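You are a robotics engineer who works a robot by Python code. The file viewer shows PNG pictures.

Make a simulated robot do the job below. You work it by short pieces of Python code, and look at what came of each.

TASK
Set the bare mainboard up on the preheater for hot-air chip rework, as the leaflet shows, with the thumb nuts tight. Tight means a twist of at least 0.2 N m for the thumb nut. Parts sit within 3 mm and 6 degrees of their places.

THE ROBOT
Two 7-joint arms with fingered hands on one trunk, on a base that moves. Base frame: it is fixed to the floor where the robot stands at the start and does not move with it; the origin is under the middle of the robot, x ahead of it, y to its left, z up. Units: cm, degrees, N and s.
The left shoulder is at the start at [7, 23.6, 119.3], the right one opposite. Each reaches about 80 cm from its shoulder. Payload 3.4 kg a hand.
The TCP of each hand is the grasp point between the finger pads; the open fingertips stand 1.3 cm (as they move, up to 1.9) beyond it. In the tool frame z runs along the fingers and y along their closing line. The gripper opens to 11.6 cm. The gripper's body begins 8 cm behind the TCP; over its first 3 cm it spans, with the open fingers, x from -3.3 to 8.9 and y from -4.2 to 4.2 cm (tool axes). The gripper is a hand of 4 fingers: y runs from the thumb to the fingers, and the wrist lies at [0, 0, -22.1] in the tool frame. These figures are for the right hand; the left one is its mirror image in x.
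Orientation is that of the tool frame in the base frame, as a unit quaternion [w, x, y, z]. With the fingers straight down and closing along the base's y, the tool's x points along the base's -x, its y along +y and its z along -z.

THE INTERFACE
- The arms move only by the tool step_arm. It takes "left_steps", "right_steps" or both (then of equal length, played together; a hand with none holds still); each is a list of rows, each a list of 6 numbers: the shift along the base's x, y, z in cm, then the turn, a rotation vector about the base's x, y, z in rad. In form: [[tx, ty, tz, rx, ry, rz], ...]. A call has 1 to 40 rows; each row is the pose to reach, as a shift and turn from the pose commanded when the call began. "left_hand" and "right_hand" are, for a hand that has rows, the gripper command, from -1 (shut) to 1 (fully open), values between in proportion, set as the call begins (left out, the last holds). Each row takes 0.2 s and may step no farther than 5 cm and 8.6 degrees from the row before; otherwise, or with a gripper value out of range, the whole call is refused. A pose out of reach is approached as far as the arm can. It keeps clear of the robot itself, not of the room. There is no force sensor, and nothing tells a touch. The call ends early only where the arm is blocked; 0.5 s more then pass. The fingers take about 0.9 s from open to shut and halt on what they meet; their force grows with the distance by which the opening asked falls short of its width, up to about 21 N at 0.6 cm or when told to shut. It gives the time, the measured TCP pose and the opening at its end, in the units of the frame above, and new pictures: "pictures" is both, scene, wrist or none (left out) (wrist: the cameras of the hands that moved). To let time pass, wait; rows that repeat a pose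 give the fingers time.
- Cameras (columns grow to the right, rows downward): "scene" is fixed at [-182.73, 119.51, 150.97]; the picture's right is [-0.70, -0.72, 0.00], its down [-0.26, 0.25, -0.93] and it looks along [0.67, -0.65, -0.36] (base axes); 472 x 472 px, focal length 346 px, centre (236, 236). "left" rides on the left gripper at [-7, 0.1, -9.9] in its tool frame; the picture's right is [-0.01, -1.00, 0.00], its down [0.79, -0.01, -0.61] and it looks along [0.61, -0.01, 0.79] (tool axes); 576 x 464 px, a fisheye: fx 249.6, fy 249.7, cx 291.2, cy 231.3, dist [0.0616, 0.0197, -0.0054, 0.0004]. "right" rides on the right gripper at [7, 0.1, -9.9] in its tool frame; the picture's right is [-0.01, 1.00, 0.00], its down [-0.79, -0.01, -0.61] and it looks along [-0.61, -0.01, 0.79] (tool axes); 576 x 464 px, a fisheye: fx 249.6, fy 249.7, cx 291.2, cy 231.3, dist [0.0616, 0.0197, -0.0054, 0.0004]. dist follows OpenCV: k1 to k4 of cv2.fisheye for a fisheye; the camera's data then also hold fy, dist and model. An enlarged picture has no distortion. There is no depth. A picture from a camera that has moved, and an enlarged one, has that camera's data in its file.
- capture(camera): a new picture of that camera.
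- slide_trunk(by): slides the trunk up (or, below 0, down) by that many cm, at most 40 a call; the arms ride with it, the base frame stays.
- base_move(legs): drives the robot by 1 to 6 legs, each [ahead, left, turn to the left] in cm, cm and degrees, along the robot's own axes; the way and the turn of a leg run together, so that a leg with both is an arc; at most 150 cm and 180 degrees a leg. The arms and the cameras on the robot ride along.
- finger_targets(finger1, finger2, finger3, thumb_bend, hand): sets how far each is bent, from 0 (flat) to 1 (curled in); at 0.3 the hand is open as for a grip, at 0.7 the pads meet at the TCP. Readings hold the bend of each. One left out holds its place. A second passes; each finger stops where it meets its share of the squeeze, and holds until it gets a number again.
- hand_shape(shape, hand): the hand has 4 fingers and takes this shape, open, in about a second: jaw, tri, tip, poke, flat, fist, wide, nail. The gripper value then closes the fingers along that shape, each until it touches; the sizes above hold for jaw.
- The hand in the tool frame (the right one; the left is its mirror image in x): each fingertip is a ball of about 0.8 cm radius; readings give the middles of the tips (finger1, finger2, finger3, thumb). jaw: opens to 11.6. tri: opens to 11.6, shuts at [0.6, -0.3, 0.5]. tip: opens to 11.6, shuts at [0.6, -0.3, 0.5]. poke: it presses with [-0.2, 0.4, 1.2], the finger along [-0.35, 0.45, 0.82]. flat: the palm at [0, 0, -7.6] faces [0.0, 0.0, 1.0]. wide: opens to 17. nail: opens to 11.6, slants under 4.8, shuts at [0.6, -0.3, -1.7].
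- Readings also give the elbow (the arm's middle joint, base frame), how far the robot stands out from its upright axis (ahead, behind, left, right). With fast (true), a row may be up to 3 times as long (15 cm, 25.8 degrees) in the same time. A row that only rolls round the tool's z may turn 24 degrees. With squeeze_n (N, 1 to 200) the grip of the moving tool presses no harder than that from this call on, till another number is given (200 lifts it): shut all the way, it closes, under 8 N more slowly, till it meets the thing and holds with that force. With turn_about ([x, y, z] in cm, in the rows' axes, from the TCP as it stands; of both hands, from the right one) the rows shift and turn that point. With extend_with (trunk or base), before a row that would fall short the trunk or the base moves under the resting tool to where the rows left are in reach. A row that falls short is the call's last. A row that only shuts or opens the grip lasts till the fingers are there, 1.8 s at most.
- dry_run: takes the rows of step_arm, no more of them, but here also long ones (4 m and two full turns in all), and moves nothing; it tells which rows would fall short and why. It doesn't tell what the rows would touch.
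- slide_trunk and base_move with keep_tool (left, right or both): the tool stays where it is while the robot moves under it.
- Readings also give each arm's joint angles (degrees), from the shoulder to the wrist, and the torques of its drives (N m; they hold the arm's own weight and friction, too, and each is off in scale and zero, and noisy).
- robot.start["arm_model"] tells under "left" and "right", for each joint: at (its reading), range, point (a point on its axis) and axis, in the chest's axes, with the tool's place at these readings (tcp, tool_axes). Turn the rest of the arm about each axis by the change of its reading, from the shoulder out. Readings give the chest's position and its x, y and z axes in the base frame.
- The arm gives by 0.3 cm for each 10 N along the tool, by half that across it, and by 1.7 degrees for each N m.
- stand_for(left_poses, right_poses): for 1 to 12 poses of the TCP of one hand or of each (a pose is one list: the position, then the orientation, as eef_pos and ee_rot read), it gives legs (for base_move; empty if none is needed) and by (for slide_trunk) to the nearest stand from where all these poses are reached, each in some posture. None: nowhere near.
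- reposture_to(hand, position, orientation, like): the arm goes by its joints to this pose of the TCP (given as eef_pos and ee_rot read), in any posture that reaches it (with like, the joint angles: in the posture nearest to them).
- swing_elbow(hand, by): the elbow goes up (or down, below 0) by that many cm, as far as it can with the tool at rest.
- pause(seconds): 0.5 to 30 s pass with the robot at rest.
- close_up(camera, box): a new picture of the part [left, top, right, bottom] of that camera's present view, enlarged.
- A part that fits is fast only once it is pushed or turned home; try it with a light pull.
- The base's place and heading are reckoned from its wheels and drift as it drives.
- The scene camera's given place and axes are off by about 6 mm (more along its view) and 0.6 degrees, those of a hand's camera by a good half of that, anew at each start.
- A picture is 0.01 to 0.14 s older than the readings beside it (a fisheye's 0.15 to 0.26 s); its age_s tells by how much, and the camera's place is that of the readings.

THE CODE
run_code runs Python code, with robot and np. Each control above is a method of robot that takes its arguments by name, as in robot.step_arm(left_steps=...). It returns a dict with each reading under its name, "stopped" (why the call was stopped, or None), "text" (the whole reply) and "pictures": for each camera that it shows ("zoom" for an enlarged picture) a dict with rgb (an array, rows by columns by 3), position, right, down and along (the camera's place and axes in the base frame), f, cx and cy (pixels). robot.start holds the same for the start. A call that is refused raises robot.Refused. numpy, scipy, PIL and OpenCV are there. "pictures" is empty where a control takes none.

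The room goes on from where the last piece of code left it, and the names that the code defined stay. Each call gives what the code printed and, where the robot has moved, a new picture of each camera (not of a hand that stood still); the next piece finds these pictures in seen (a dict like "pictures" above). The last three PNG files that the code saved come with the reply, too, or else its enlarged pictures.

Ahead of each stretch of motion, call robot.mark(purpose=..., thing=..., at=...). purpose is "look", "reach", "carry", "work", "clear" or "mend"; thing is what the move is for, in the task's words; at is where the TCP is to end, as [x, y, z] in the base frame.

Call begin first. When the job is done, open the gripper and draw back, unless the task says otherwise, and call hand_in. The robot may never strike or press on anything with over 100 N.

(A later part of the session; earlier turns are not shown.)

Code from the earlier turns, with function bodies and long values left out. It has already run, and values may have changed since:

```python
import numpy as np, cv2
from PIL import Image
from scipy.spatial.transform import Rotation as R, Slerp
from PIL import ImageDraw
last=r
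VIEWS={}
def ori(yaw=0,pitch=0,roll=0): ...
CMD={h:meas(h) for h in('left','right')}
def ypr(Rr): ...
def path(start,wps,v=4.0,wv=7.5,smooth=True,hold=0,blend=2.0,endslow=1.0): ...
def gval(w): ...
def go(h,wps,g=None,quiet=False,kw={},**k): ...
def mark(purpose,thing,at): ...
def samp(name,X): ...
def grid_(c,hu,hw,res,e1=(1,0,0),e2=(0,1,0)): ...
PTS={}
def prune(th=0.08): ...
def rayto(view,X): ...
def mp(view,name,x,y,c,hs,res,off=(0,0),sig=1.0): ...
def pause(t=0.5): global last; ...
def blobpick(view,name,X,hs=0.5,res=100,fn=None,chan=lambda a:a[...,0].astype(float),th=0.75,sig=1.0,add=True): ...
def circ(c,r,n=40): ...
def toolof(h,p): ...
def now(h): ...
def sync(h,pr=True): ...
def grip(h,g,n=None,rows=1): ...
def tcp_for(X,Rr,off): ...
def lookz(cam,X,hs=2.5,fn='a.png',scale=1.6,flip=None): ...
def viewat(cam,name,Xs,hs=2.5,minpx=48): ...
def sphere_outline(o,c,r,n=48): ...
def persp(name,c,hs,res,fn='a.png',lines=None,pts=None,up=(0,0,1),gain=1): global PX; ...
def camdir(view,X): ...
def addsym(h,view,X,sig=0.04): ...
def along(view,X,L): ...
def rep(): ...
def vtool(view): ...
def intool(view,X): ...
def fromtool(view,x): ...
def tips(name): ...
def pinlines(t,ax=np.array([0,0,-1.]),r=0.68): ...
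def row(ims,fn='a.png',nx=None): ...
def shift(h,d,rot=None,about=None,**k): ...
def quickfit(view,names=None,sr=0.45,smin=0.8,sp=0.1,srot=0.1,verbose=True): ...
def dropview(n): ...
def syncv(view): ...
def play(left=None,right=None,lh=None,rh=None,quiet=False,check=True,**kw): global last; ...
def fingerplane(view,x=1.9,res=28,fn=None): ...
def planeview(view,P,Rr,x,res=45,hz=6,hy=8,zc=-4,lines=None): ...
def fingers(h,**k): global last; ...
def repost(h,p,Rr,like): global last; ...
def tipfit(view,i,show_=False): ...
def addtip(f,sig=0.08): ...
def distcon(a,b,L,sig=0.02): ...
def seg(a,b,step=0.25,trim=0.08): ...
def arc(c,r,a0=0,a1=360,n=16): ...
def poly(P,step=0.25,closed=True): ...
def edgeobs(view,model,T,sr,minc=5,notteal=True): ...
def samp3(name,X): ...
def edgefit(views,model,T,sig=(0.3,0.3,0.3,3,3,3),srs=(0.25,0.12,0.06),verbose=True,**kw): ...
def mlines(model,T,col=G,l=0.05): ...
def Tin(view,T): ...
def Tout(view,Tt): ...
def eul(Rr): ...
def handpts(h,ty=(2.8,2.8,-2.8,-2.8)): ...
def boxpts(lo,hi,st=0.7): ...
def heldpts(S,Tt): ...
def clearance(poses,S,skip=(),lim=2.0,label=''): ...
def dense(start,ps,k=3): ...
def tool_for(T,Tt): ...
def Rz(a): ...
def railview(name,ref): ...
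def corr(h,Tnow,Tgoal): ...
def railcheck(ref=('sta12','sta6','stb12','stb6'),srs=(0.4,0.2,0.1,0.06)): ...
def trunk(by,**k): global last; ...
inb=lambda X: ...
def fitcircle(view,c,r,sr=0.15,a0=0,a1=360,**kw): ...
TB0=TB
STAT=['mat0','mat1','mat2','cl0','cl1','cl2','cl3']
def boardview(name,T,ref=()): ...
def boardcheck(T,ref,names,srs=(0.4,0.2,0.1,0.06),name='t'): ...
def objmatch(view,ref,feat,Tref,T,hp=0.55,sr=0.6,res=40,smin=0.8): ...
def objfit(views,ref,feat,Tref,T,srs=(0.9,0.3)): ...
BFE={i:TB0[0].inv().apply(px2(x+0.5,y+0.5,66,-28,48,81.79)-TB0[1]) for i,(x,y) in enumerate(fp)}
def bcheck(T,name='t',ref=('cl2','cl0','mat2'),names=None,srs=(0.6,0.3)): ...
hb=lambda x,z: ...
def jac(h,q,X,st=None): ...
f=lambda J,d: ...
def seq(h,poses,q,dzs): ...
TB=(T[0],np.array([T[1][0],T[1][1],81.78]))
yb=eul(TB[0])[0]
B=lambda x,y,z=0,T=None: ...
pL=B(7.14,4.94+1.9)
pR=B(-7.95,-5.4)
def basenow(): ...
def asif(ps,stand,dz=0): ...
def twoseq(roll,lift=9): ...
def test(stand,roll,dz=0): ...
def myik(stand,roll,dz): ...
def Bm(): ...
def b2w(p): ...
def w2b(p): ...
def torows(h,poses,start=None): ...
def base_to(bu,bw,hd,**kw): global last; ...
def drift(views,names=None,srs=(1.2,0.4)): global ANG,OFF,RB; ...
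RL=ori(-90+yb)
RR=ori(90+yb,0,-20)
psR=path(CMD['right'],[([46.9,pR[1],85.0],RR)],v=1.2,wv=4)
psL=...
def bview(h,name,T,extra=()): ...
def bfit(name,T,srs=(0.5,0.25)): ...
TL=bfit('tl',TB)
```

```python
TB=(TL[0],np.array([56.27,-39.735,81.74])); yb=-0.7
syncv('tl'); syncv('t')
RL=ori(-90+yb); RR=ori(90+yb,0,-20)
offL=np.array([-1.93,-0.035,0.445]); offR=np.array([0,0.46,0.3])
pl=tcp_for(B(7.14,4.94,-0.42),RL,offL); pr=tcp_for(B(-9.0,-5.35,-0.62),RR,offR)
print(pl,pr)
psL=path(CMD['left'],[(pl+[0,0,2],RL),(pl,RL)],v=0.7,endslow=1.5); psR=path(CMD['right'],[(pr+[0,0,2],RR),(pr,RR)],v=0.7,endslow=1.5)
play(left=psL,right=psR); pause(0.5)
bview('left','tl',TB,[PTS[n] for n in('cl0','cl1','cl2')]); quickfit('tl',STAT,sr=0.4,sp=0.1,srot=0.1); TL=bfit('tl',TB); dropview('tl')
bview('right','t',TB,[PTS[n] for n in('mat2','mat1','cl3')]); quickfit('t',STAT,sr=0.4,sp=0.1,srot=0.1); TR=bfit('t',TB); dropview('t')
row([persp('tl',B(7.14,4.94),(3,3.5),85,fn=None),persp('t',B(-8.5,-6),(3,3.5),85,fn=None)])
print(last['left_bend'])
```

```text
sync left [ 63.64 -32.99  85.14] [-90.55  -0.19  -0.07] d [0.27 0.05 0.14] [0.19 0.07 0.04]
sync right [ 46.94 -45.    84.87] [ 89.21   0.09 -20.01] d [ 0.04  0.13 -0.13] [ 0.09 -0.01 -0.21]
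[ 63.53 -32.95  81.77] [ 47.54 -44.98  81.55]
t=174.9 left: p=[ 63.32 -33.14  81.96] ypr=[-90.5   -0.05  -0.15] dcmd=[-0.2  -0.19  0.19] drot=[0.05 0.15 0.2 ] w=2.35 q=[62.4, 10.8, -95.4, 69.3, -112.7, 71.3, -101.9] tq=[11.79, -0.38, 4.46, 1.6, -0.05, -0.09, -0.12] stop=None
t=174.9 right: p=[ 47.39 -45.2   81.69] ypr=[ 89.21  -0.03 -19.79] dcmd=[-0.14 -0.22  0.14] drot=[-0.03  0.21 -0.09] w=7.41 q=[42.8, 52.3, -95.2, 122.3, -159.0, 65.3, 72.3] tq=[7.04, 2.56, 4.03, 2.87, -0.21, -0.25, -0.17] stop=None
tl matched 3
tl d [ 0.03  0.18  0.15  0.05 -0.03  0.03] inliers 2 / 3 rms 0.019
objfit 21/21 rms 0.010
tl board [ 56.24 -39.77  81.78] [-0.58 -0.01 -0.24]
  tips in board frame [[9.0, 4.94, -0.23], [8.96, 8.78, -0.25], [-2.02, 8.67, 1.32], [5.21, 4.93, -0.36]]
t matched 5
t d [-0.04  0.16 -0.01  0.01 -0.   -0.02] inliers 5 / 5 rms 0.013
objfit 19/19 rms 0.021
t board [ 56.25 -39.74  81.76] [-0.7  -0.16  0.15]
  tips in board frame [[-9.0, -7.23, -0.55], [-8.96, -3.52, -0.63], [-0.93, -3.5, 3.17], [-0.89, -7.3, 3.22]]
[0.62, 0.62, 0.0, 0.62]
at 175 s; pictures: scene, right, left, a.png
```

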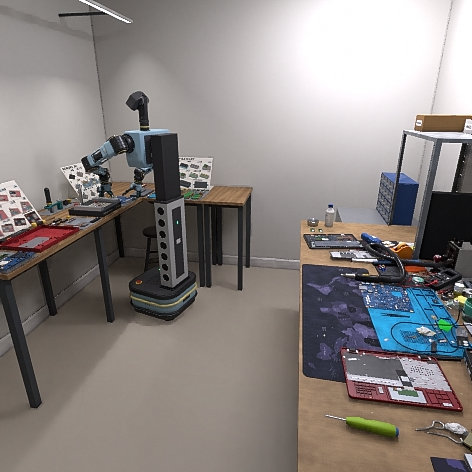

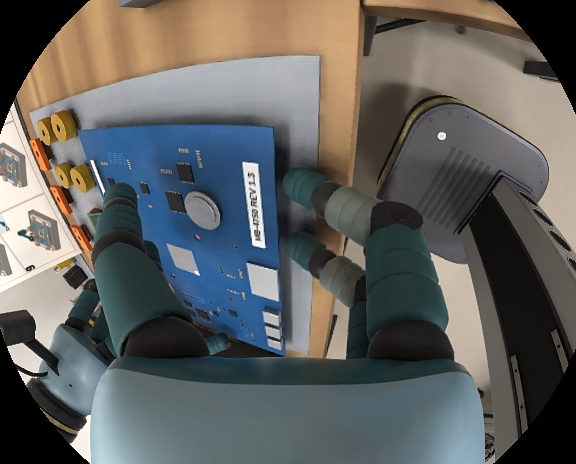

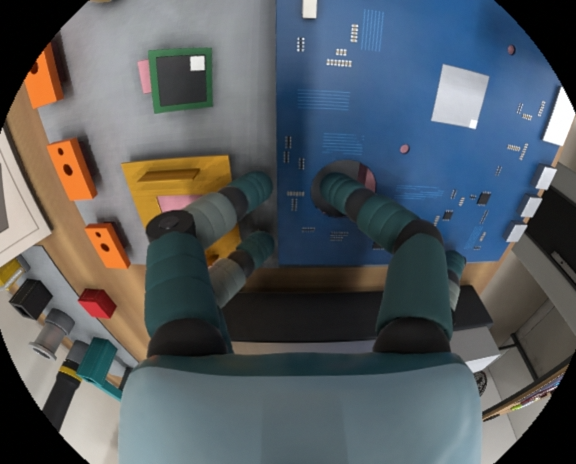

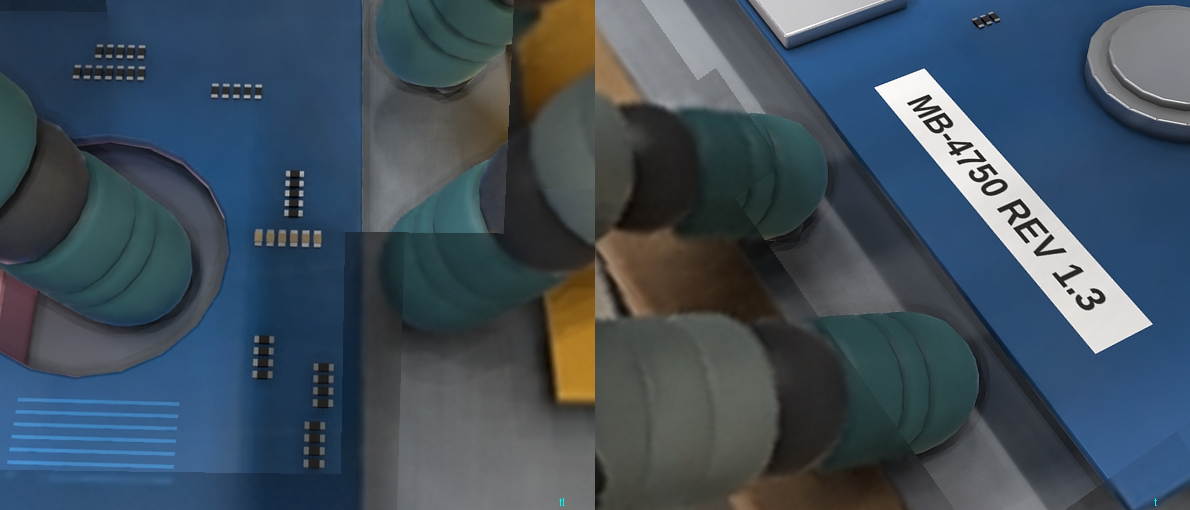

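```python
go('left',[shift('left',[0.03,0,-0.17])],v=0.5)
fingers('left',finger1=0.668,thumb_bend=0.668); pause(1.0); print(last['left_fingertips'],last['left_bend'])
def chk(hs=('left','right'),T=None,statL=('cl0','cl1','cl2'),statR=('mat2','mat1','cl3'),names=None,srs=(0.5,0.25)):
    out={}
    for h,v,st in(('left','tl',statL),('right','t',statR)):
        if h in hs:
            bview(h,v,T,[PTS[n] for n in st]); quickfit(v,names or STAT,sr=0.4,sp=0.15,srot=0.1); out[h]=bfit(v,T,srs); dropview(v)
    return out
o=chk(('left',),TB)
persp('tl',B(7.14,4.94),(3,3.5),100)
```

```text
t=176.0 left: p=[ 63.44 -33.09  81.77] ypr=[-90.5   -0.05  -0.15] dcmd=[-0.12 -0.14  0.17] drot=[0.05 0.15 0.2 ] w=2.35 q=[62.3, 10.6, -95.4, 68.7, -112.7, 71.0, -102.1] tq=[11.82, -0.47, 4.5, 1.59, 0.01, -0.07, -0.14] stop=None
left [[-1.97, 1.33, 0.51], [1.91, 1.82, 0.41], [1.83, -9.16, -1.15], [-1.98, -1.36, 0.43]] [0.67, 0.62, 0.0, 0.66] 1.2 None
[[-1.99, 1.27, 0.55], [1.91, 1.82, 0.41], [1.83, -9.16, -1.15], [-1.87, -1.69, 0.52]] [0.67, 0.62, 0.0, 0.63]
tl matched 2
tl d [-0.01  0.07  0.12  0.01 -0.01  0.01] inliers 2 / 2 rms 0.007
objfit 22/22 rms 0.010
tl board [ 56.16 -39.73  81.81] [-0.11  0.08 -0.08]
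  tips in board frame [[8.64, 4.81, -0.6], [9.22, 8.7, -0.44], [-1.76, 8.71, 1.13], [5.68, 4.95, -0.57]]
at 178 s; pictures: scene, left, a.png
```

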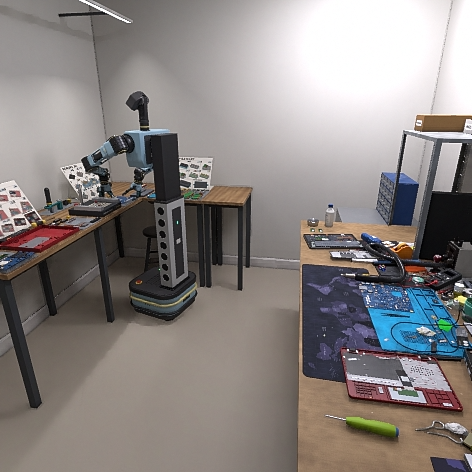

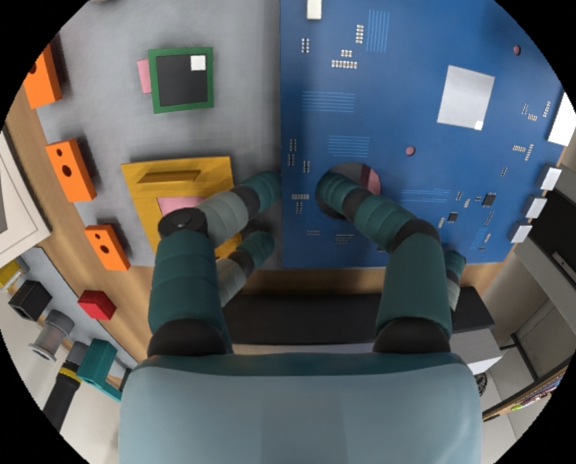

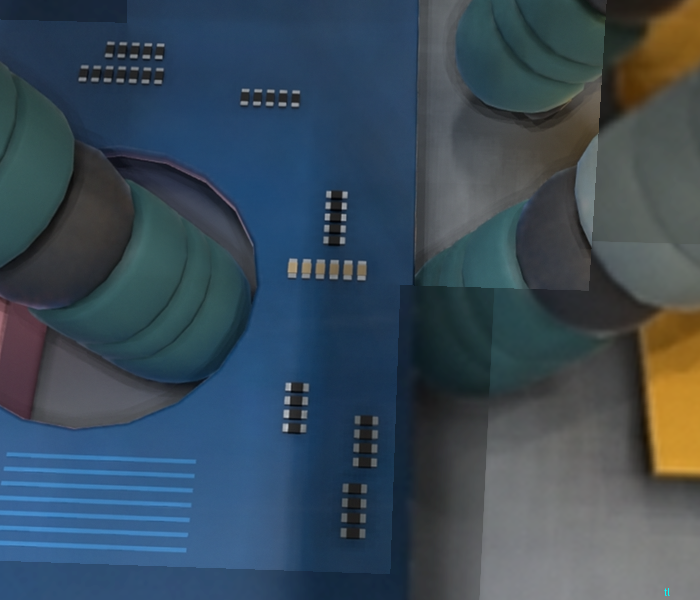

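```python
TB=(o['left'][0],o['left'][1]-[0,0,0.04]); L0=CMD['left']
mark('work','mainboard',L0[0]-[0,0,0.25])
go('left',[shift('left',[0,0,-0.03],rot=[0,3.5,0],about=[60.05,-35,81.6])],v=0.4,wv=0.9); pause(0.5)
print(last['left_fingertips'],last['left_bend'])
Q=R.from_rotvec([0,np.radians(2.5),0]); piv=np.array([60.05,-35,81.6]); Tg=(Q*TB[0],piv+Q.apply(TB[1]-piv))
o=chk(T=Tg,srs=(0.7,0.3))
row([persp('tl',B(7.14,4.94),(3,3.5),85,fn=None),persp('t',B(-8.5,-6),(3,3.5),85,fn=None)])
```

```text
t=180.4 left: p=[ 63.42 -33.18  81.52] ypr=[-90.79   0.52  -3.22] dcmd=[-0.13 -0.23  0.16] drot=[-0.48 -0.27 -0.09] w=1.29 q=[61.8, 9.7, -94.0, 65.1, -109.3, 71.5, -106.5] tq=[8.87, 0.0, 2.95, 1.26, 0.38, 0.25, -0.06] stop=None
[[-1.95, 1.37, 0.41], [1.91, 1.82, 0.41], [1.83, -9.16, -1.15], [-1.96, -1.45, 0.56]] [0.66, 0.62, 0.0, 0.65]
tl matched 2
tl d [ 0.02  0.11  0.08  0.02 -0.01  0.  ] inliers 2 / 2 rms 0.008
objfit 25/25 rms 0.010
tl board [ 56.3  -39.71  81.85] [-0.07  0.09 -0.26]
  tips in board frame [[8.61, 4.75, -0.59], [9.1, 8.61, -0.63], [-1.77, 8.65, 1.55], [5.78, 4.77, -0.58]]
t matched 5
t d [-0.03  0.16  0.   -0.   -0.01 -0.02] inliers 5 / 5 rms 0.010
objfit 19/19 rms 0.021
t board [ 56.35 -39.68  81.76] [-0.22 -0.16  0.13]
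  tips in board frame [[-9.16, -7.2, -0.54], [-9.09, -3.49, -0.62], [-1.07, -3.54, 3.19], [-1.06, -7.34, 3.24]]
at 181 s; pictures: scene, left, a.png
```

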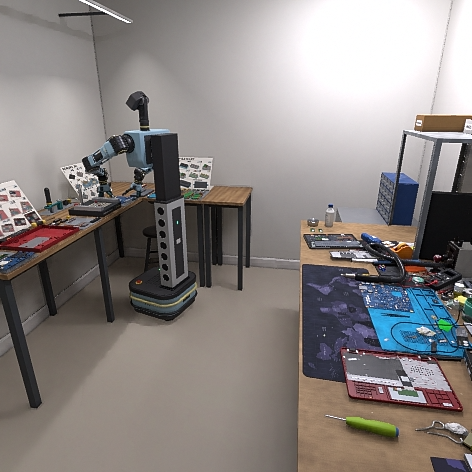

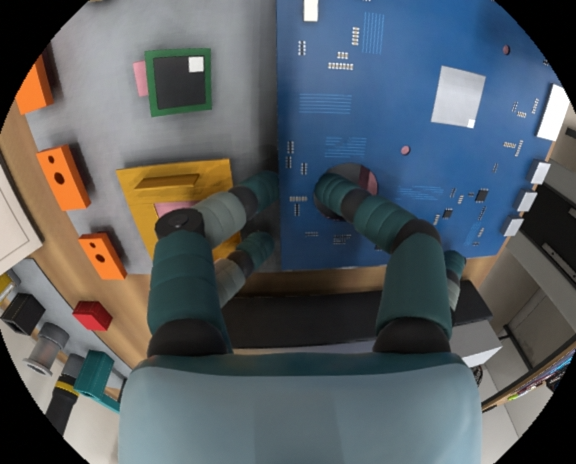

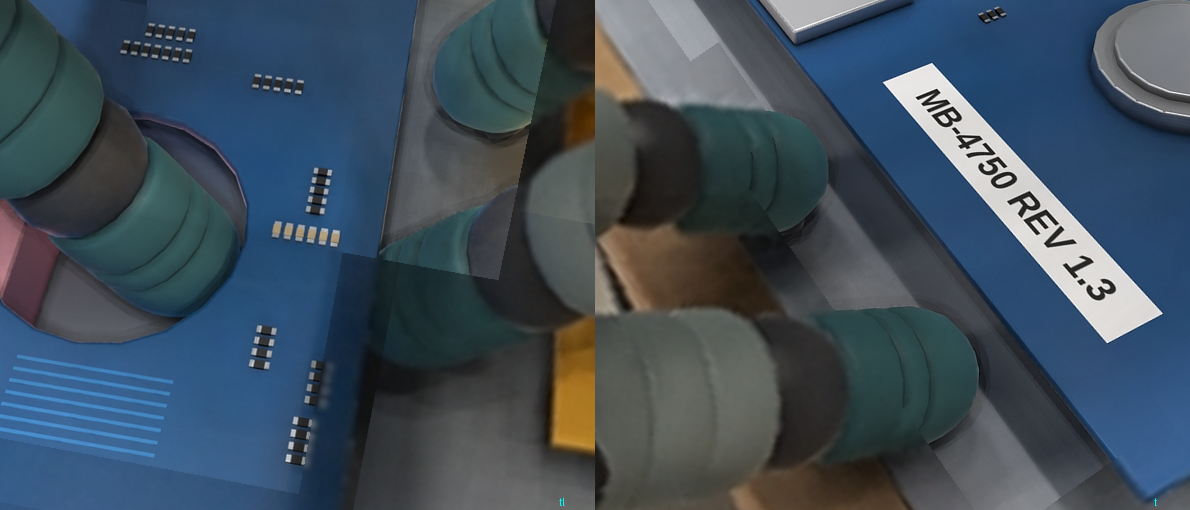

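```python
P,Rr=vtool('tl'); print(P,ypr(Rr)); print(tips('tl'))
viewat('left','tl2',[P+Rr.apply(x) for x in([-1.9,-1.5,0.5],[-1.9,-3,-1],[-1.9,-4,-3],[-1.9,1.5,0.5],[-1.9,3,-1],[-1.9,4,-3],[1.9,1.8,0.5])],hs=2); VIEWS['tl2']['d']=VIEWS['tl']['d']
c=P+Rr.apply([-1.95,0,-1.5]); res=80
a=samp('tl2',grid_(c,4,6,res,Rr.apply([0,0,-1]),Rr.apply([0,1,0])))
im=Image.fromarray((255*(a/255.)**(1/1.5)).astype(np.uint8)); d=ImageDraw.Draw(im)
for y in range(-5,6):
    for z in range(-5,3):
        x_,y_=(6-y)*res,(4+z+1.5)*res; d.line([(x_-3,y_),(x_+3,y_)],fill=(255,0,0)); d.line([(x_,y_-3),(x_,y_+3)],fill=(255,0,0))
        if y==0 or z==2: d.text((x_+4,y_),f'{y},{z}',fill=(255,255,0))
im.save('a.png')
viewat('right','t2',[B(7,5),B(5,5),B(8.7,8.7),B(8.7,4.9,1)],hs=3); VIEWS['t2']['d']=VIEWS['t']['d']
persp('t2',B(6,5,0.5),(3,5),100,fn='b.png',gain=1.4)
```

```text
[ 63.59 -33.    81.7 ] [-90.71   0.43  -3.37]
[[ 64.91 -34.97  81.22]
 [ 65.41 -31.12  81.17]
 [ 54.54 -31.05  83.37]
 [ 62.09 -34.94  81.24]]
at 181 s; pictures: a.png, b.png
```

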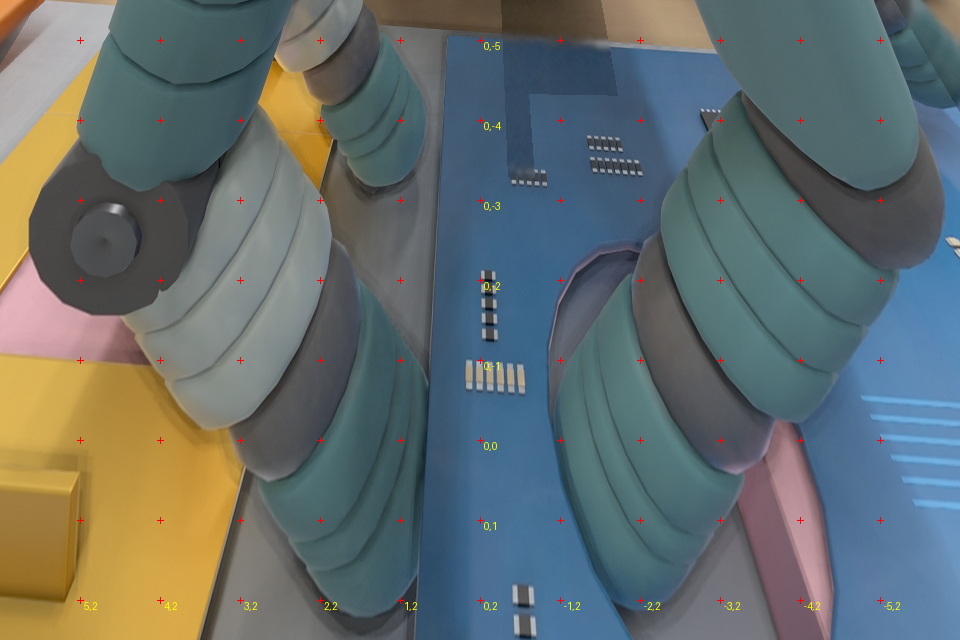

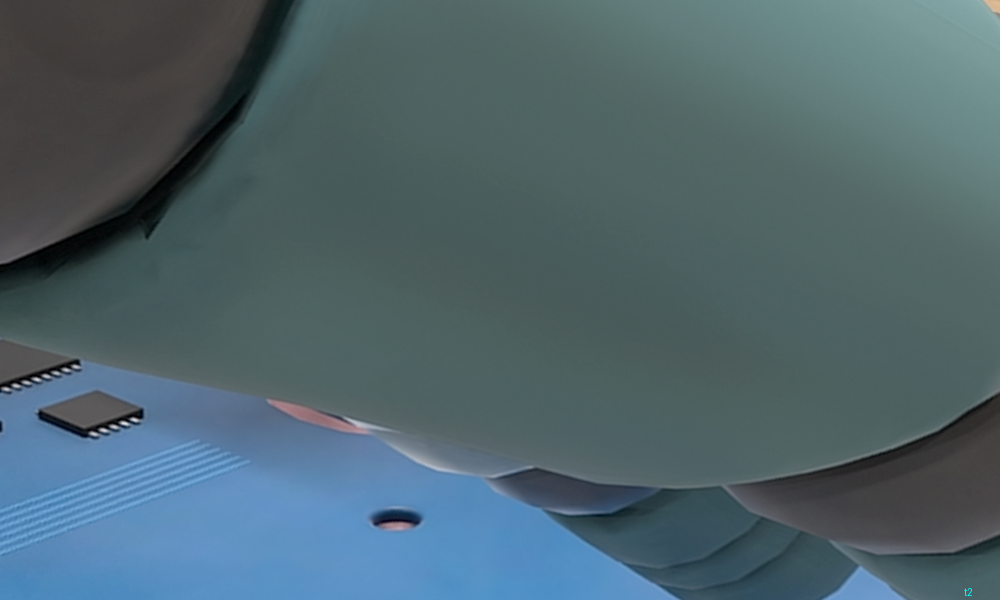

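```python
mark('mend','mainboard',L0[0]+[0,0,0.3])
fingers('left',finger1=0.62,thumb_bend=0.62)
pin=L0[0]+L0[1].apply([-1.93,0,0.45]); Q=R.from_rotvec([np.radians(2.5),0,0])
L1=(pin+Q.apply(L0[0]-pin)+[0.0,0.08,0.30],Q*L0[1])
go('left',[L1],v=0.5,wv=1.5); pause(0.5)
o=chk(('left',),TB)
```

```text
left [[-1.95, 1.72, 0.46], [1.91, 1.99, 0.47], [1.83, -9.16, -1.15], [-1.94, -1.92, 0.54]] [0.64, 0.62, 0.0, 0.62] 2.06 None
t=183.8 left: p=[ 63.35 -33.06  82.13] ypr=[-90.5   -2.25  -0.14] dcmd=[-0.21 -0.17  0.15] drot=[-0.25  0.11  0.2 ] w=2.36 q=[63.0, 9.1, -95.9, 67.3, -112.1, 73.3, -102.1] tq=[12.71, -0.61, 4.35, 1.67, -0.02, 0.1, -0.09] stop=None
tl matched 2
tl d [-0.06  0.13  0.01  0.01  0.    0.01] inliers 2 / 2 rms 0.003
objfit 24/24 rms 0.010
tl board [ 56.18 -39.72  81.82] [ 0.15  0.03 -0.15]
  tips in board frame [[9.18, 4.91, -0.25], [9.32, 8.71, -0.06], [-1.83, 8.7, 1.59], [5.28, 5.0, -0.23]]
at 184 s; pictures: scene, left, 1131_zoom.png, 1132_zoom.png, 1133_zoom.png
```

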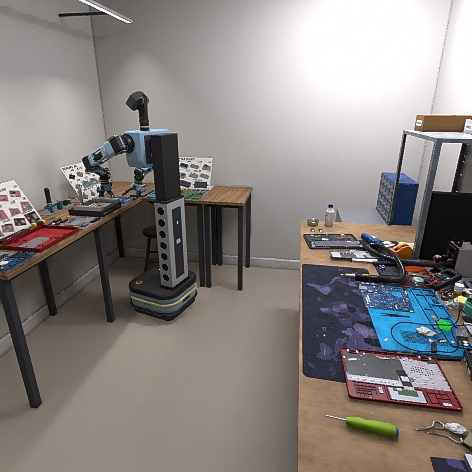

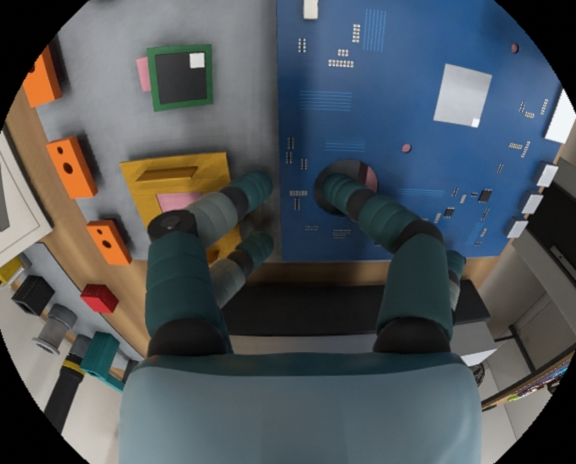

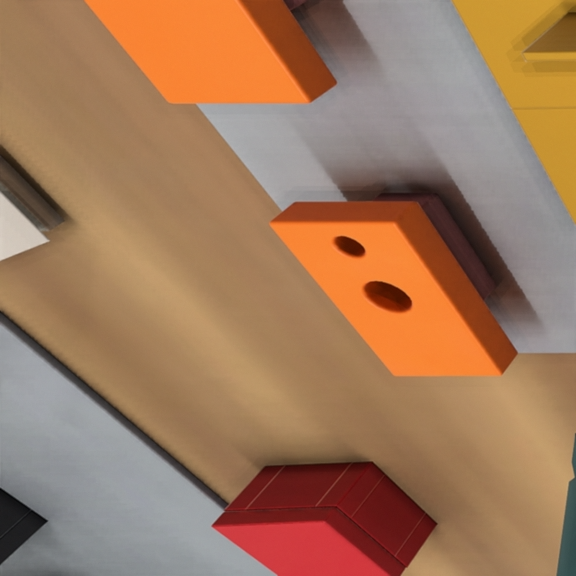

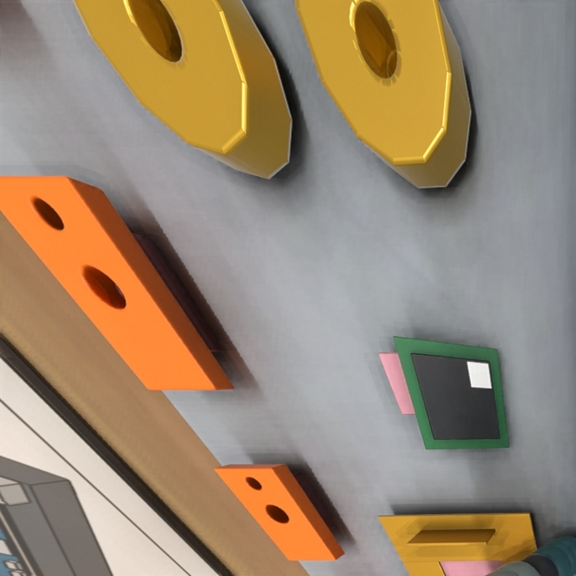

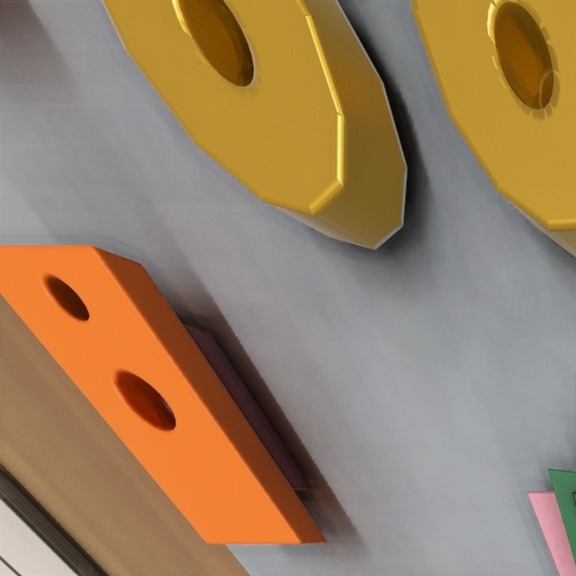

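```python
TB=(o['left'][0],np.array([*o['left'][1][:2],81.78]))
mark('work','mainboard',L1[0]-[0,0,0.3])
fingers('left',finger1=0.664,thumb_bend=0.68); pause(0.6); print(last['left_fingertips'],last['left_bend'])
go('left',[shift('left',[0,0,-0.2],rot=[0,2.0,0],about=[60.05,-35,81.6])],v=0.15,wv=0.9); pause(0.5)
print(last['left_fingertips'],last['left_bend'])
Q=R.from_rotvec([0,np.radians(2.5),0]); piv=np.array([60.05,-35,81.6]); Tg=(Q*TB[0],piv+Q.apply(TB[1]-piv))
o=chk(T=Tg,srs=(0.7,0.3))
row([persp('tl',B(7.14,4.94),(3,3.5),85,fn=None),persp('t',B(-8.5,-6),(3,3.5),85,fn=None)])
```

```text
left [[-1.87, 0.71, 0.13], [1.91, 1.99, 0.47], [1.83, -9.16, -1.15], [-1.88, -0.68, 0.26]] [0.71, 0.62, 0.0, 0.68] 0.01 None
[[-1.87, 0.71, 0.13], [1.91, 1.99, 0.47], [1.83, -9.16, -1.15], [-1.93, -0.81, 0.24]] [0.71, 0.62, 0.0, 0.68]
t=187.8 left: p=[ 63.45 -33.21  81.85] ypr=[-90.79  -2.06  -1.99] dcmd=[-0.12 -0.32  0.19] drot=[-0.41 -0.04 -0.  ] w=1.0 q=[62.5, 8.3, -95.2, 64.8, -110.4, 73.2, -104.5] tq=[12.1, -0.71, 4.34, 1.67, 0.04, 0.01, -0.07] stop=None
[[-1.87, 1.24, 0.38], [1.91, 1.99, 0.47], [1.83, -9.16, -1.15], [-1.95, -0.85, 0.35]] [0.67, 0.62, 0.0, 0.69]
tl matched 2
tl d [-0.04  0.18  0.05  0.02 -0.    0.01] inliers 2 / 2 rms 0.007
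objfit 19/19 rms 0.011
tl board [ 56.25 -39.78  82.09] [-1.01 -2.62 -0.12]
  tips in board frame [[8.3, 5.1, -1.14], [9.02, 8.89, -1.14], [-1.96, 8.66, 1.37], [6.22, 5.01, -0.94]]
t matched 5
t d [-0.04  0.19  0.01 -0.   -0.01 -0.04] inliers 5 / 5 rms 0.012
objfit 19/19 rms 0.021
t board [ 56.28 -39.73  82.  ] [-1.16 -2.81  0.19]
  tips in board frame [[-9.0, -7.29, -0.35], [-9.0, -3.58, -0.44], [-0.81, -3.5, 2.99], [-0.8, -7.34, 2.97]]
at 188 s; pictures: scene, left, a.png
```

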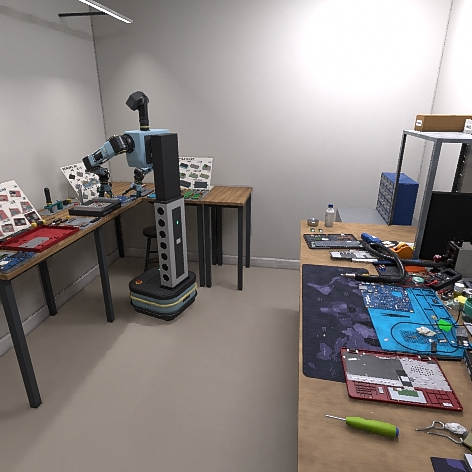

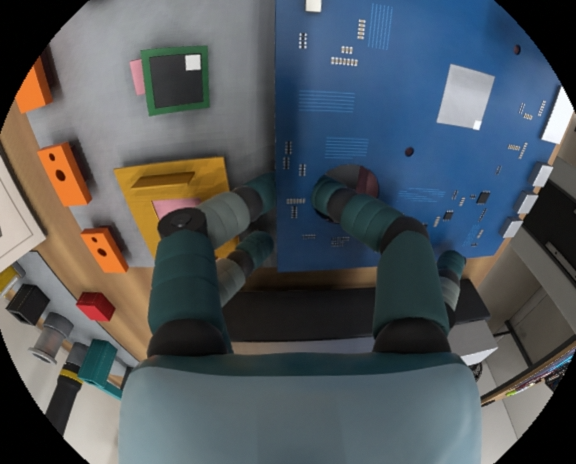

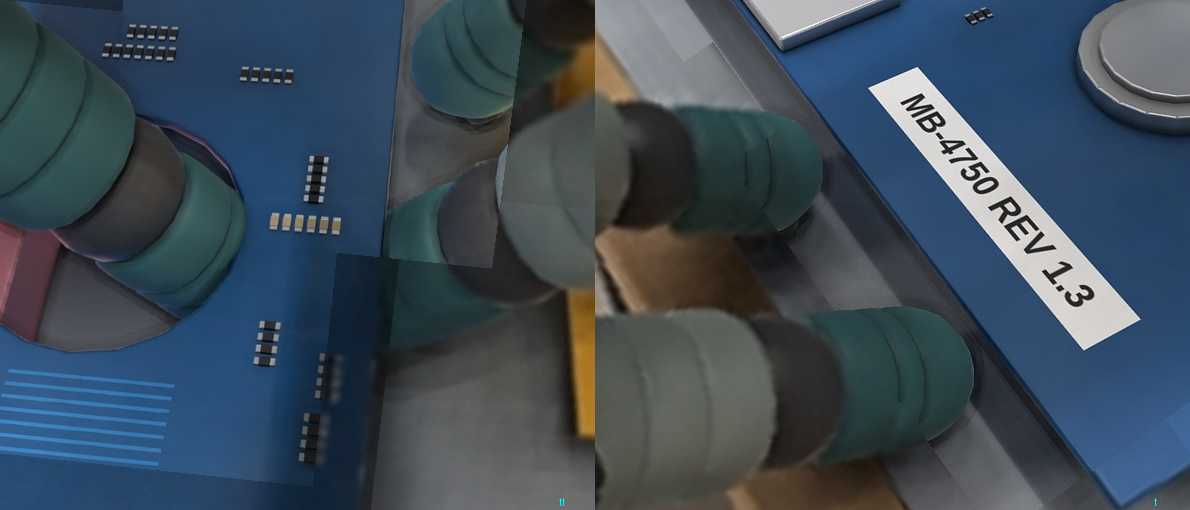

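```python
mark('mend','mainboard',L1[0]+[-1.4,0,0.9])
fingers('left',finger1=0.62,thumb_bend=0.62); pause(0.5); print(last['left_fingertips'])
o=chk(('left',),TB); syncv('tl')
TB=(R.from_euler('z',eul(o['left'][0])[0],degrees=True),o['left'][1].copy())
```

```text
left [[-1.9, 2.04, 0.35], [1.91, 1.99, 0.47], [1.83, -9.16, -1.15], [-1.84, -1.91, 0.39]] [0.62, 0.62, 0.0, 0.62] 2.44 None
[[-1.92, 1.99, 0.53], [1.91, 1.99, 0.47], [1.83, -9.16, -1.15], [-1.92, -1.93, 0.45]]
tl matched 2
tl d [-0.03  0.19  0.05  0.02 -0.    0.01] inliers 2 / 2 rms 0.007
objfit 22/22 rms 0.010
tl board [ 56.36 -39.72  81.85] [-1.06  0.12 -0.19]
  tips in board frame [[9.0, 5.02, -0.65], [8.97, 8.84, -0.43], [-2.12, 8.6, 1.54], [5.08, 4.98, -0.44]]
sync left [ 63.5  -32.95  81.83] [-90.64  -2.11  -1.99] d [-0.07 -0.06  0.17] [-0.37 -0.04  0.15]
at 190 s; pictures: scene, left, 1177_zoom.png, 1178_zoom.png, 1179_zoom.png
```

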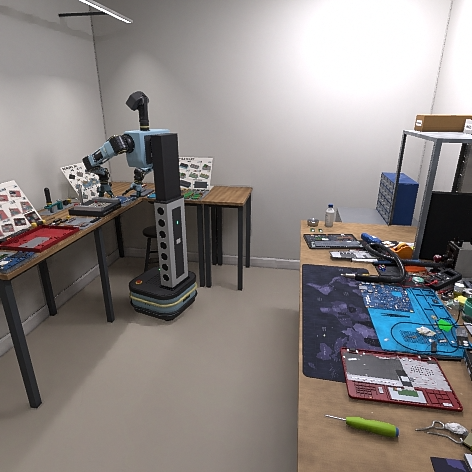

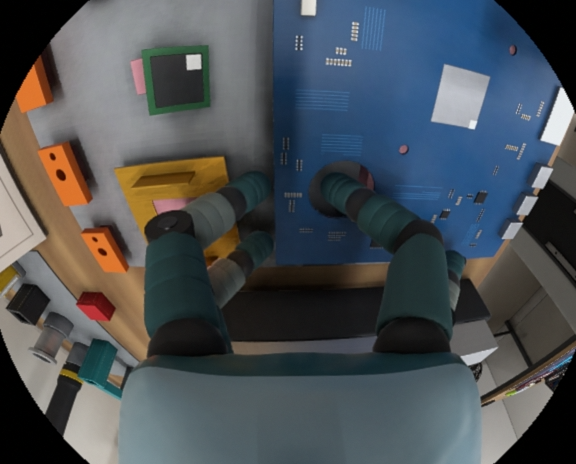

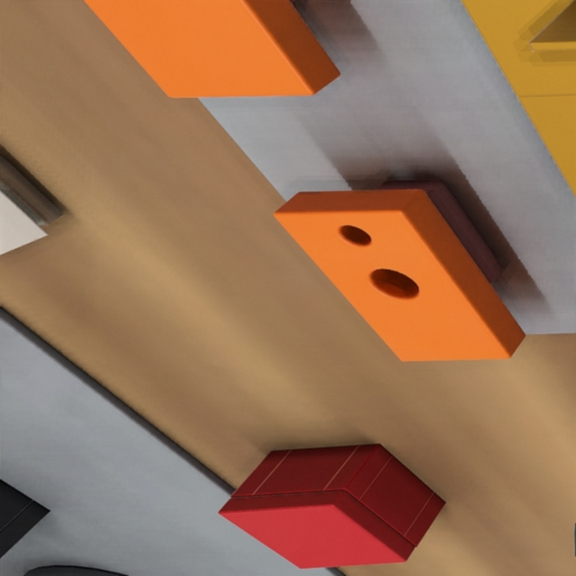

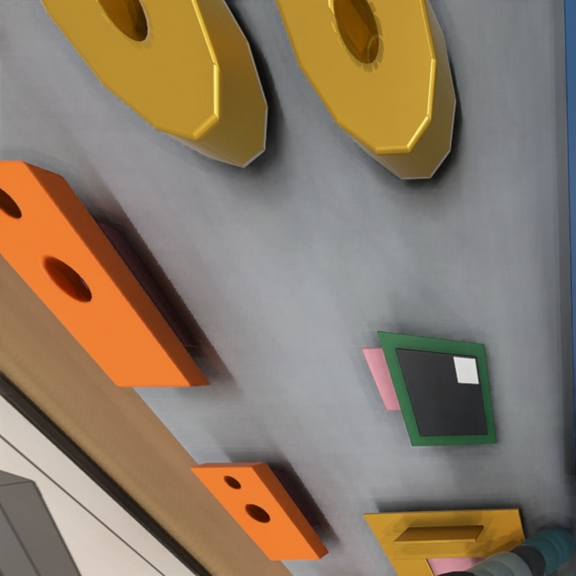

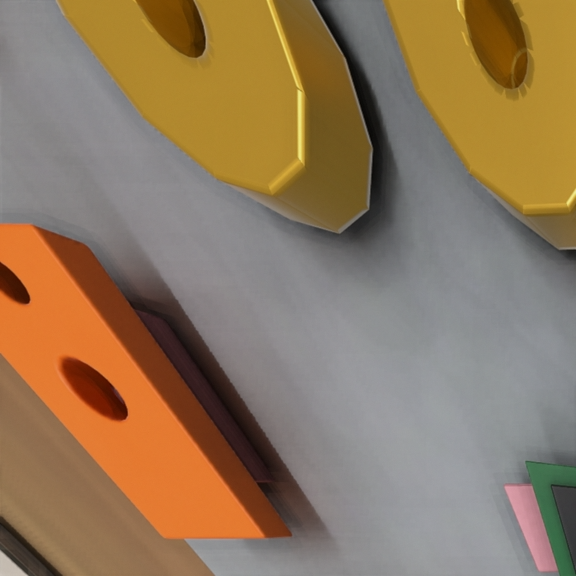

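```python
Rp=R.from_rotvec([0,np.radians(5),0])*R.from_rotvec([np.radians(2),0,0])*ori(-91)
f1=np.array([-1.92,1.99,0.5]); L2=CMD['left']
wps=[(tcp_for(B(9.05,5.0,1.2),Rp,f1),Rp),(tcp_for(B(7.6,5.0,1.3),Rp,f1),Rp),(tcp_for(B(7.6,5.0,0.48),Rp,f1),Rp)]
mark('work','mainboard',wps[-1][0])
go('left',wps,v=0.6,wv=2,blend=0.4,endslow=2); pause(0.5)
Q=R.from_rotvec([0,np.radians(5),0]); piv=np.array([60.05,-35,81.6]); Tg=(Q*TB[0],piv+Q.apply(TB[1]-piv))
o=chk(T=Tg,srs=(0.8,0.3))
row([persp('tl',B(7.14,4.94),(3,3.5),85,fn=None),persp('t',B(-8.5,-6),(3,3.5),85,fn=None)])
```

```text
t=192.2 left: p=[ 62.08 -33.07  83.08] ypr=[-91.3   -1.99  -4.82] dcmd=[-0.07 -0.14  0.02] drot=[ 0.08 -0.22 -0.14] w=2.39 q=[63.2, 9.5, -94.2, 67.6, -107.7, 75.7, -104.9] tq=[10.98, -0.47, 3.99, 1.61, 0.12, 0.07, -0.13] stop=None
tl matched 2
tl d [-0.07  0.04 -0.04  0.    0.01  0.01] inliers 2 / 2 rms 0.003
objfit 19/20 rms 0.016
tl board [ 56.4  -39.66  82.2 ] [-1.17  5.82 -0.25]
  tips in board frame [[7.43, 5.01, 1.06], [7.53, 8.82, 1.12], [-3.71, 8.75, 2.47], [3.61, 5.0, 0.93]]
t matched 5
t d [-0.05  0.19  0.01 -0.   -0.01 -0.04] inliers 5 / 5 rms 0.012
objfit 16/16 rms 0.024
t board [ 56.44 -39.67  82.12] [-1.11  5.64 -0.01]
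  tips in board frame [[-9.01, -7.35, -1.83], [-8.99, -3.64, -1.91], [-1.39, -3.58, 2.69], [-1.31, -7.31, 2.68]]
at 193 s; pictures: scene, left, a.png
```

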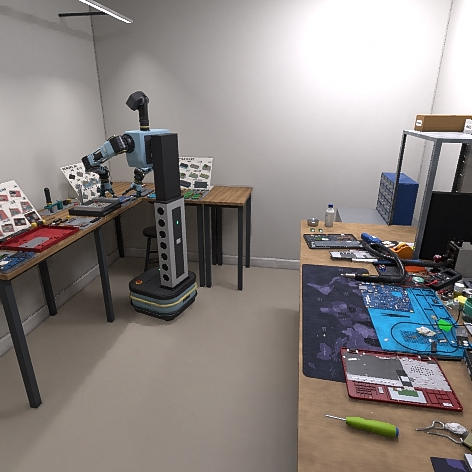

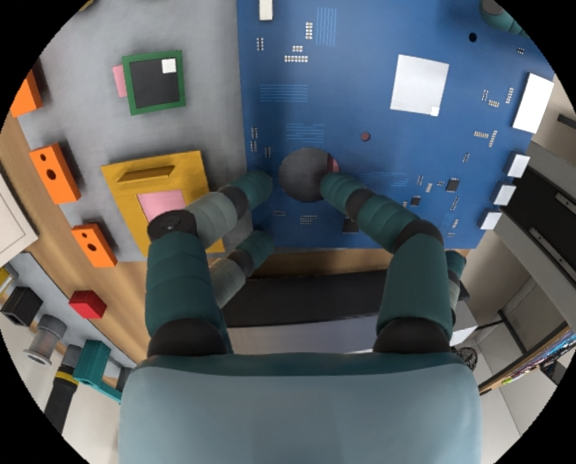

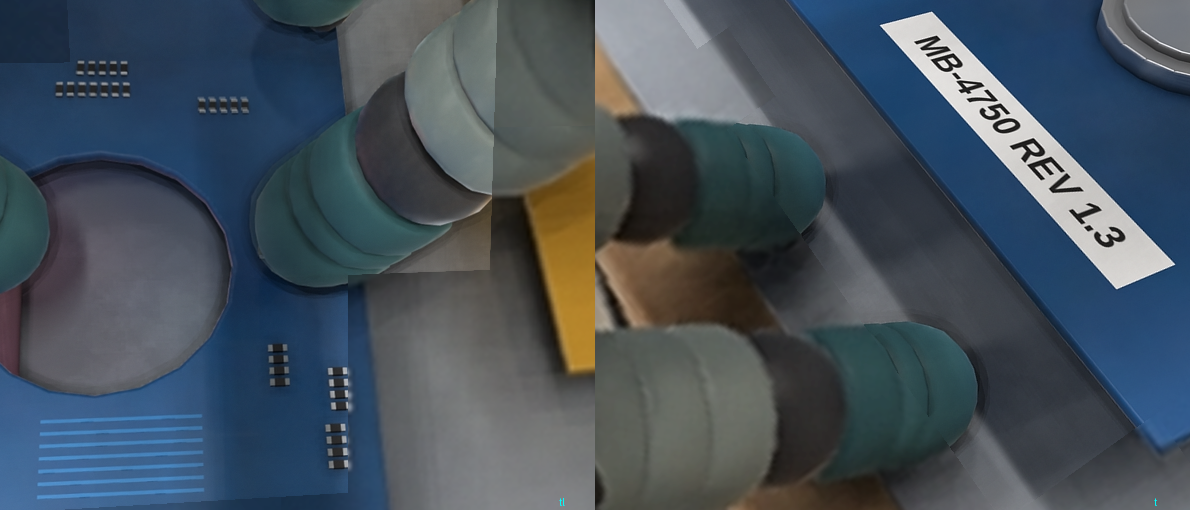

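```python
syncv('t'); syncv('tl')
Tt=o['left']; Q=R.from_rotvec([0,np.radians(-5.82),0]); 
TB=(R.from_euler('z',-1.15,degrees=True),np.array([56.40-0.04,-39.67,81.80]))
print('flat guess',piv+Q.apply(Tt[1]-piv))
mark('reach','mainboard',CMD['right'][0]+[1.95,0,0.06])
go('right',[shift('right',[1.95,0.02,0.06])],v=0.6)
Rq=R.from_rotvec([0,np.radians(1),0])*R.from_rotvec([np.radians(9),0,0])*ori(-91); mid=np.array([-1.92,0.03,0.49])
wps=[(CMD['left'][0]+[0,0,0.55],CMD['left'][1]),(tcp_for(B(7.16,4.94,1.25),Rq,mid),Rq),(tcp_for(B(7.16,4.94,0.6),Rq,mid),Rq)]
go('left',wps,v=0.5,wv=2.5,blend=0.3); pause(0.5)
Q=R.from_rotvec([0,np.radians(3.2),0]); Tg=(Q*TB[0],piv+Q.apply(TB[1]-piv))
o=chk(T=Tg,srs=(0.8,0.3))
row([persp('tl',B(7.14,4.94),(3,3.5),85,fn=None),persp('t',B(-8.5,-6),(3,3.5),85,fn=None)])
```

```text
sync right [ 47.52 -44.97  81.59] [ 89.19   0.11 -20.  ] d [-0.01  0.01  0.04] [ 0.11 -0.   -0.11]
sync left [ 62.19 -32.87  83.08] [-91.42  -2.04  -4.99] d [0.04 0.05 0.02] [ 0.14 -0.05 -0.25]
flat guess [ 56.36 -39.66  81.83]
t=194.9 right: p=[ 49.4  -45.19  81.67] ypr=[ 89.21  -0.03 -19.79] dcmd=[-0.07 -0.23  0.02] drot=[-0.14  0.21  0.01] w=7.41 q=[45.6, 50.0, -95.4, 119.2, -155.9, 64.6, 71.2] tq=[7.78, 2.45, 4.79, 3.51, -0.33, -0.29, -0.14] stop=None
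t=196.9 left: p=[ 63.48 -33.15  83.11] ypr=[-90.91  -8.95  -1.21] dcmd=[-0.16 -0.1  -0.07] drot=[-0.02  0.04  0.27] w=2.42 q=[64.9, 2.8, -96.9, 59.8, -109.7, 79.9, -103.8] tq=[12.2, -0.92, 3.98, 1.19, -0.1, 0.06, -0.06] stop=None
tl matched 2
tl d [-0.02  0.13  0.03  0.01 -0.    0.01] inliers 2 / 2 rms 0.003
objfit 24/24 rms 0.007
tl board [ 56.44 -39.67  82.15] [-1.02  5.06 -0.23]
  tips in board frame [[8.9, 4.98, 0.94], [8.88, 8.73, 1.62], [-2.42, 8.42, 2.36], [5.02, 4.93, 0.76]]
t matched 5
t d [ 0.06  0.24 -0.05 -0.   -0.   -0.07] inliers 5 / 5 rms 0.015
objfit 19/19 rms 0.020
t board [ 56.46 -39.68  82.13] [-0.99  4.96  0.05]
  tips in board frame [[-7.12, -7.27, -1.43], [-7.1, -3.56, -1.5], [0.56, -3.5, 2.99], [0.64, -7.23, 3.04]]
at 197 s; pictures: scene, right, left, a.png
```

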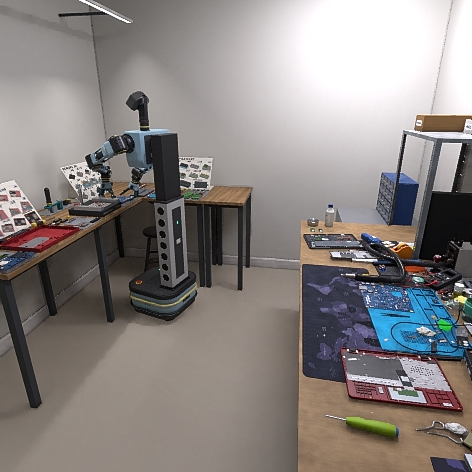

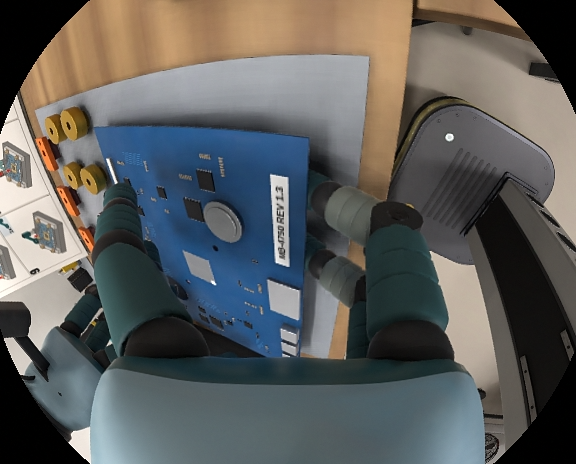

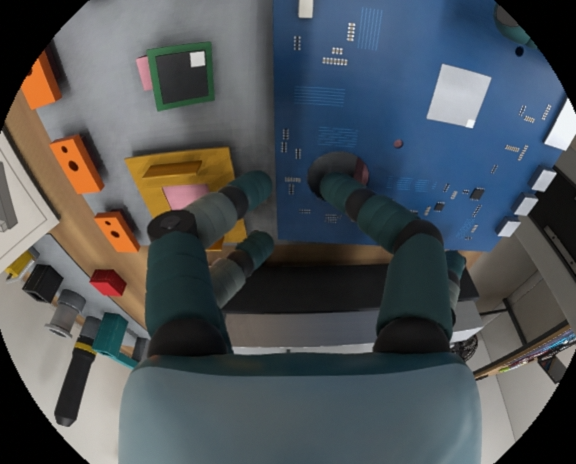

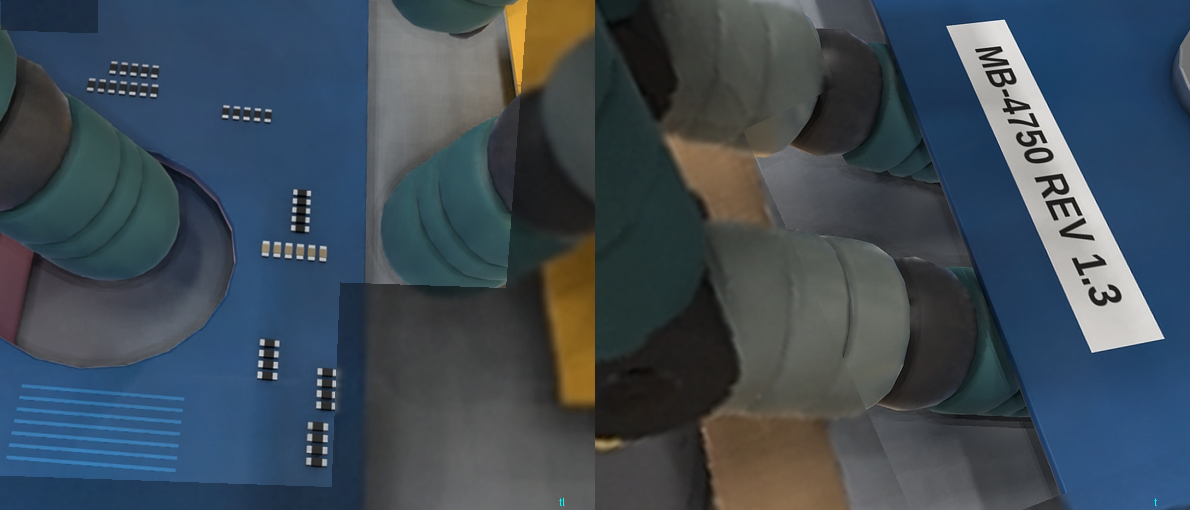

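```python
syncv('tl'); Tt=o['left']; c=B(7.14,4.94,-0.1,Tt); print(c,tips('tl'))
Rq=R.from_rotvec([0,np.radians(0.5),0])*R.from_rotvec([np.radians(9),0,0])*ori(-91)
tg=tcp_for([c[0],c[1],81.27],Rq,mid); mark('reach','mainboard',tg)
go('left',[(tg,Rq)],v=0.4,endslow=1.5); pause(0.5)
o=chk(('left',),T=Tt); print(tips('tl'))
```

```text
sync left [ 63.56 -33.02  83.15] [-91.    -9.1   -1.22] d [-0.07  0.03 -0.04] [0.12 0.04 0.18]
[ 63.63 -34.85  81.4 ] [[ 65.47 -34.84  82.27]
 [ 65.57 -31.09  82.94]
 [ 54.39 -31.2   84.67]
 [ 61.59 -34.82  82.44]]
t=198.9 left: p=[ 63.47 -33.2   81.94] ypr=[-91.3   -8.86  -0.93] dcmd=[-0.17 -0.17 -0.11] drot=[-0.13  0.26 -0.16] w=2.41 q=[63.8, 2.0, -97.6, 57.8, -110.4, 78.3, -104.6] tq=[11.56, -1.0, 3.98, 1.26, 0.11, 0.1, -0.16] stop=None
tl matched 2
tl d [-0.1   0.18  0.04  0.02  0.    0.02] inliers 2 / 2 rms 0.004
objfit 23/23 rms 0.008
tl board [ 56.43 -39.66  82.15] [-1.05  5.07 -0.24]
  tips in board frame [[9.0, 4.98, 0.04], [9.02, 8.72, 0.5], [-2.28, 8.47, 1.19], [5.14, 4.95, -0.37]]
[[ 65.49 -34.85  81.37]
 [ 65.62 -31.1   81.82]
 [ 54.42 -31.14  83.5 ]
 [ 61.61 -34.81  81.31]]
at 199 s; pictures: scene, left, 1248_zoom.png, 1249_zoom.png, 1250_zoom.png
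```

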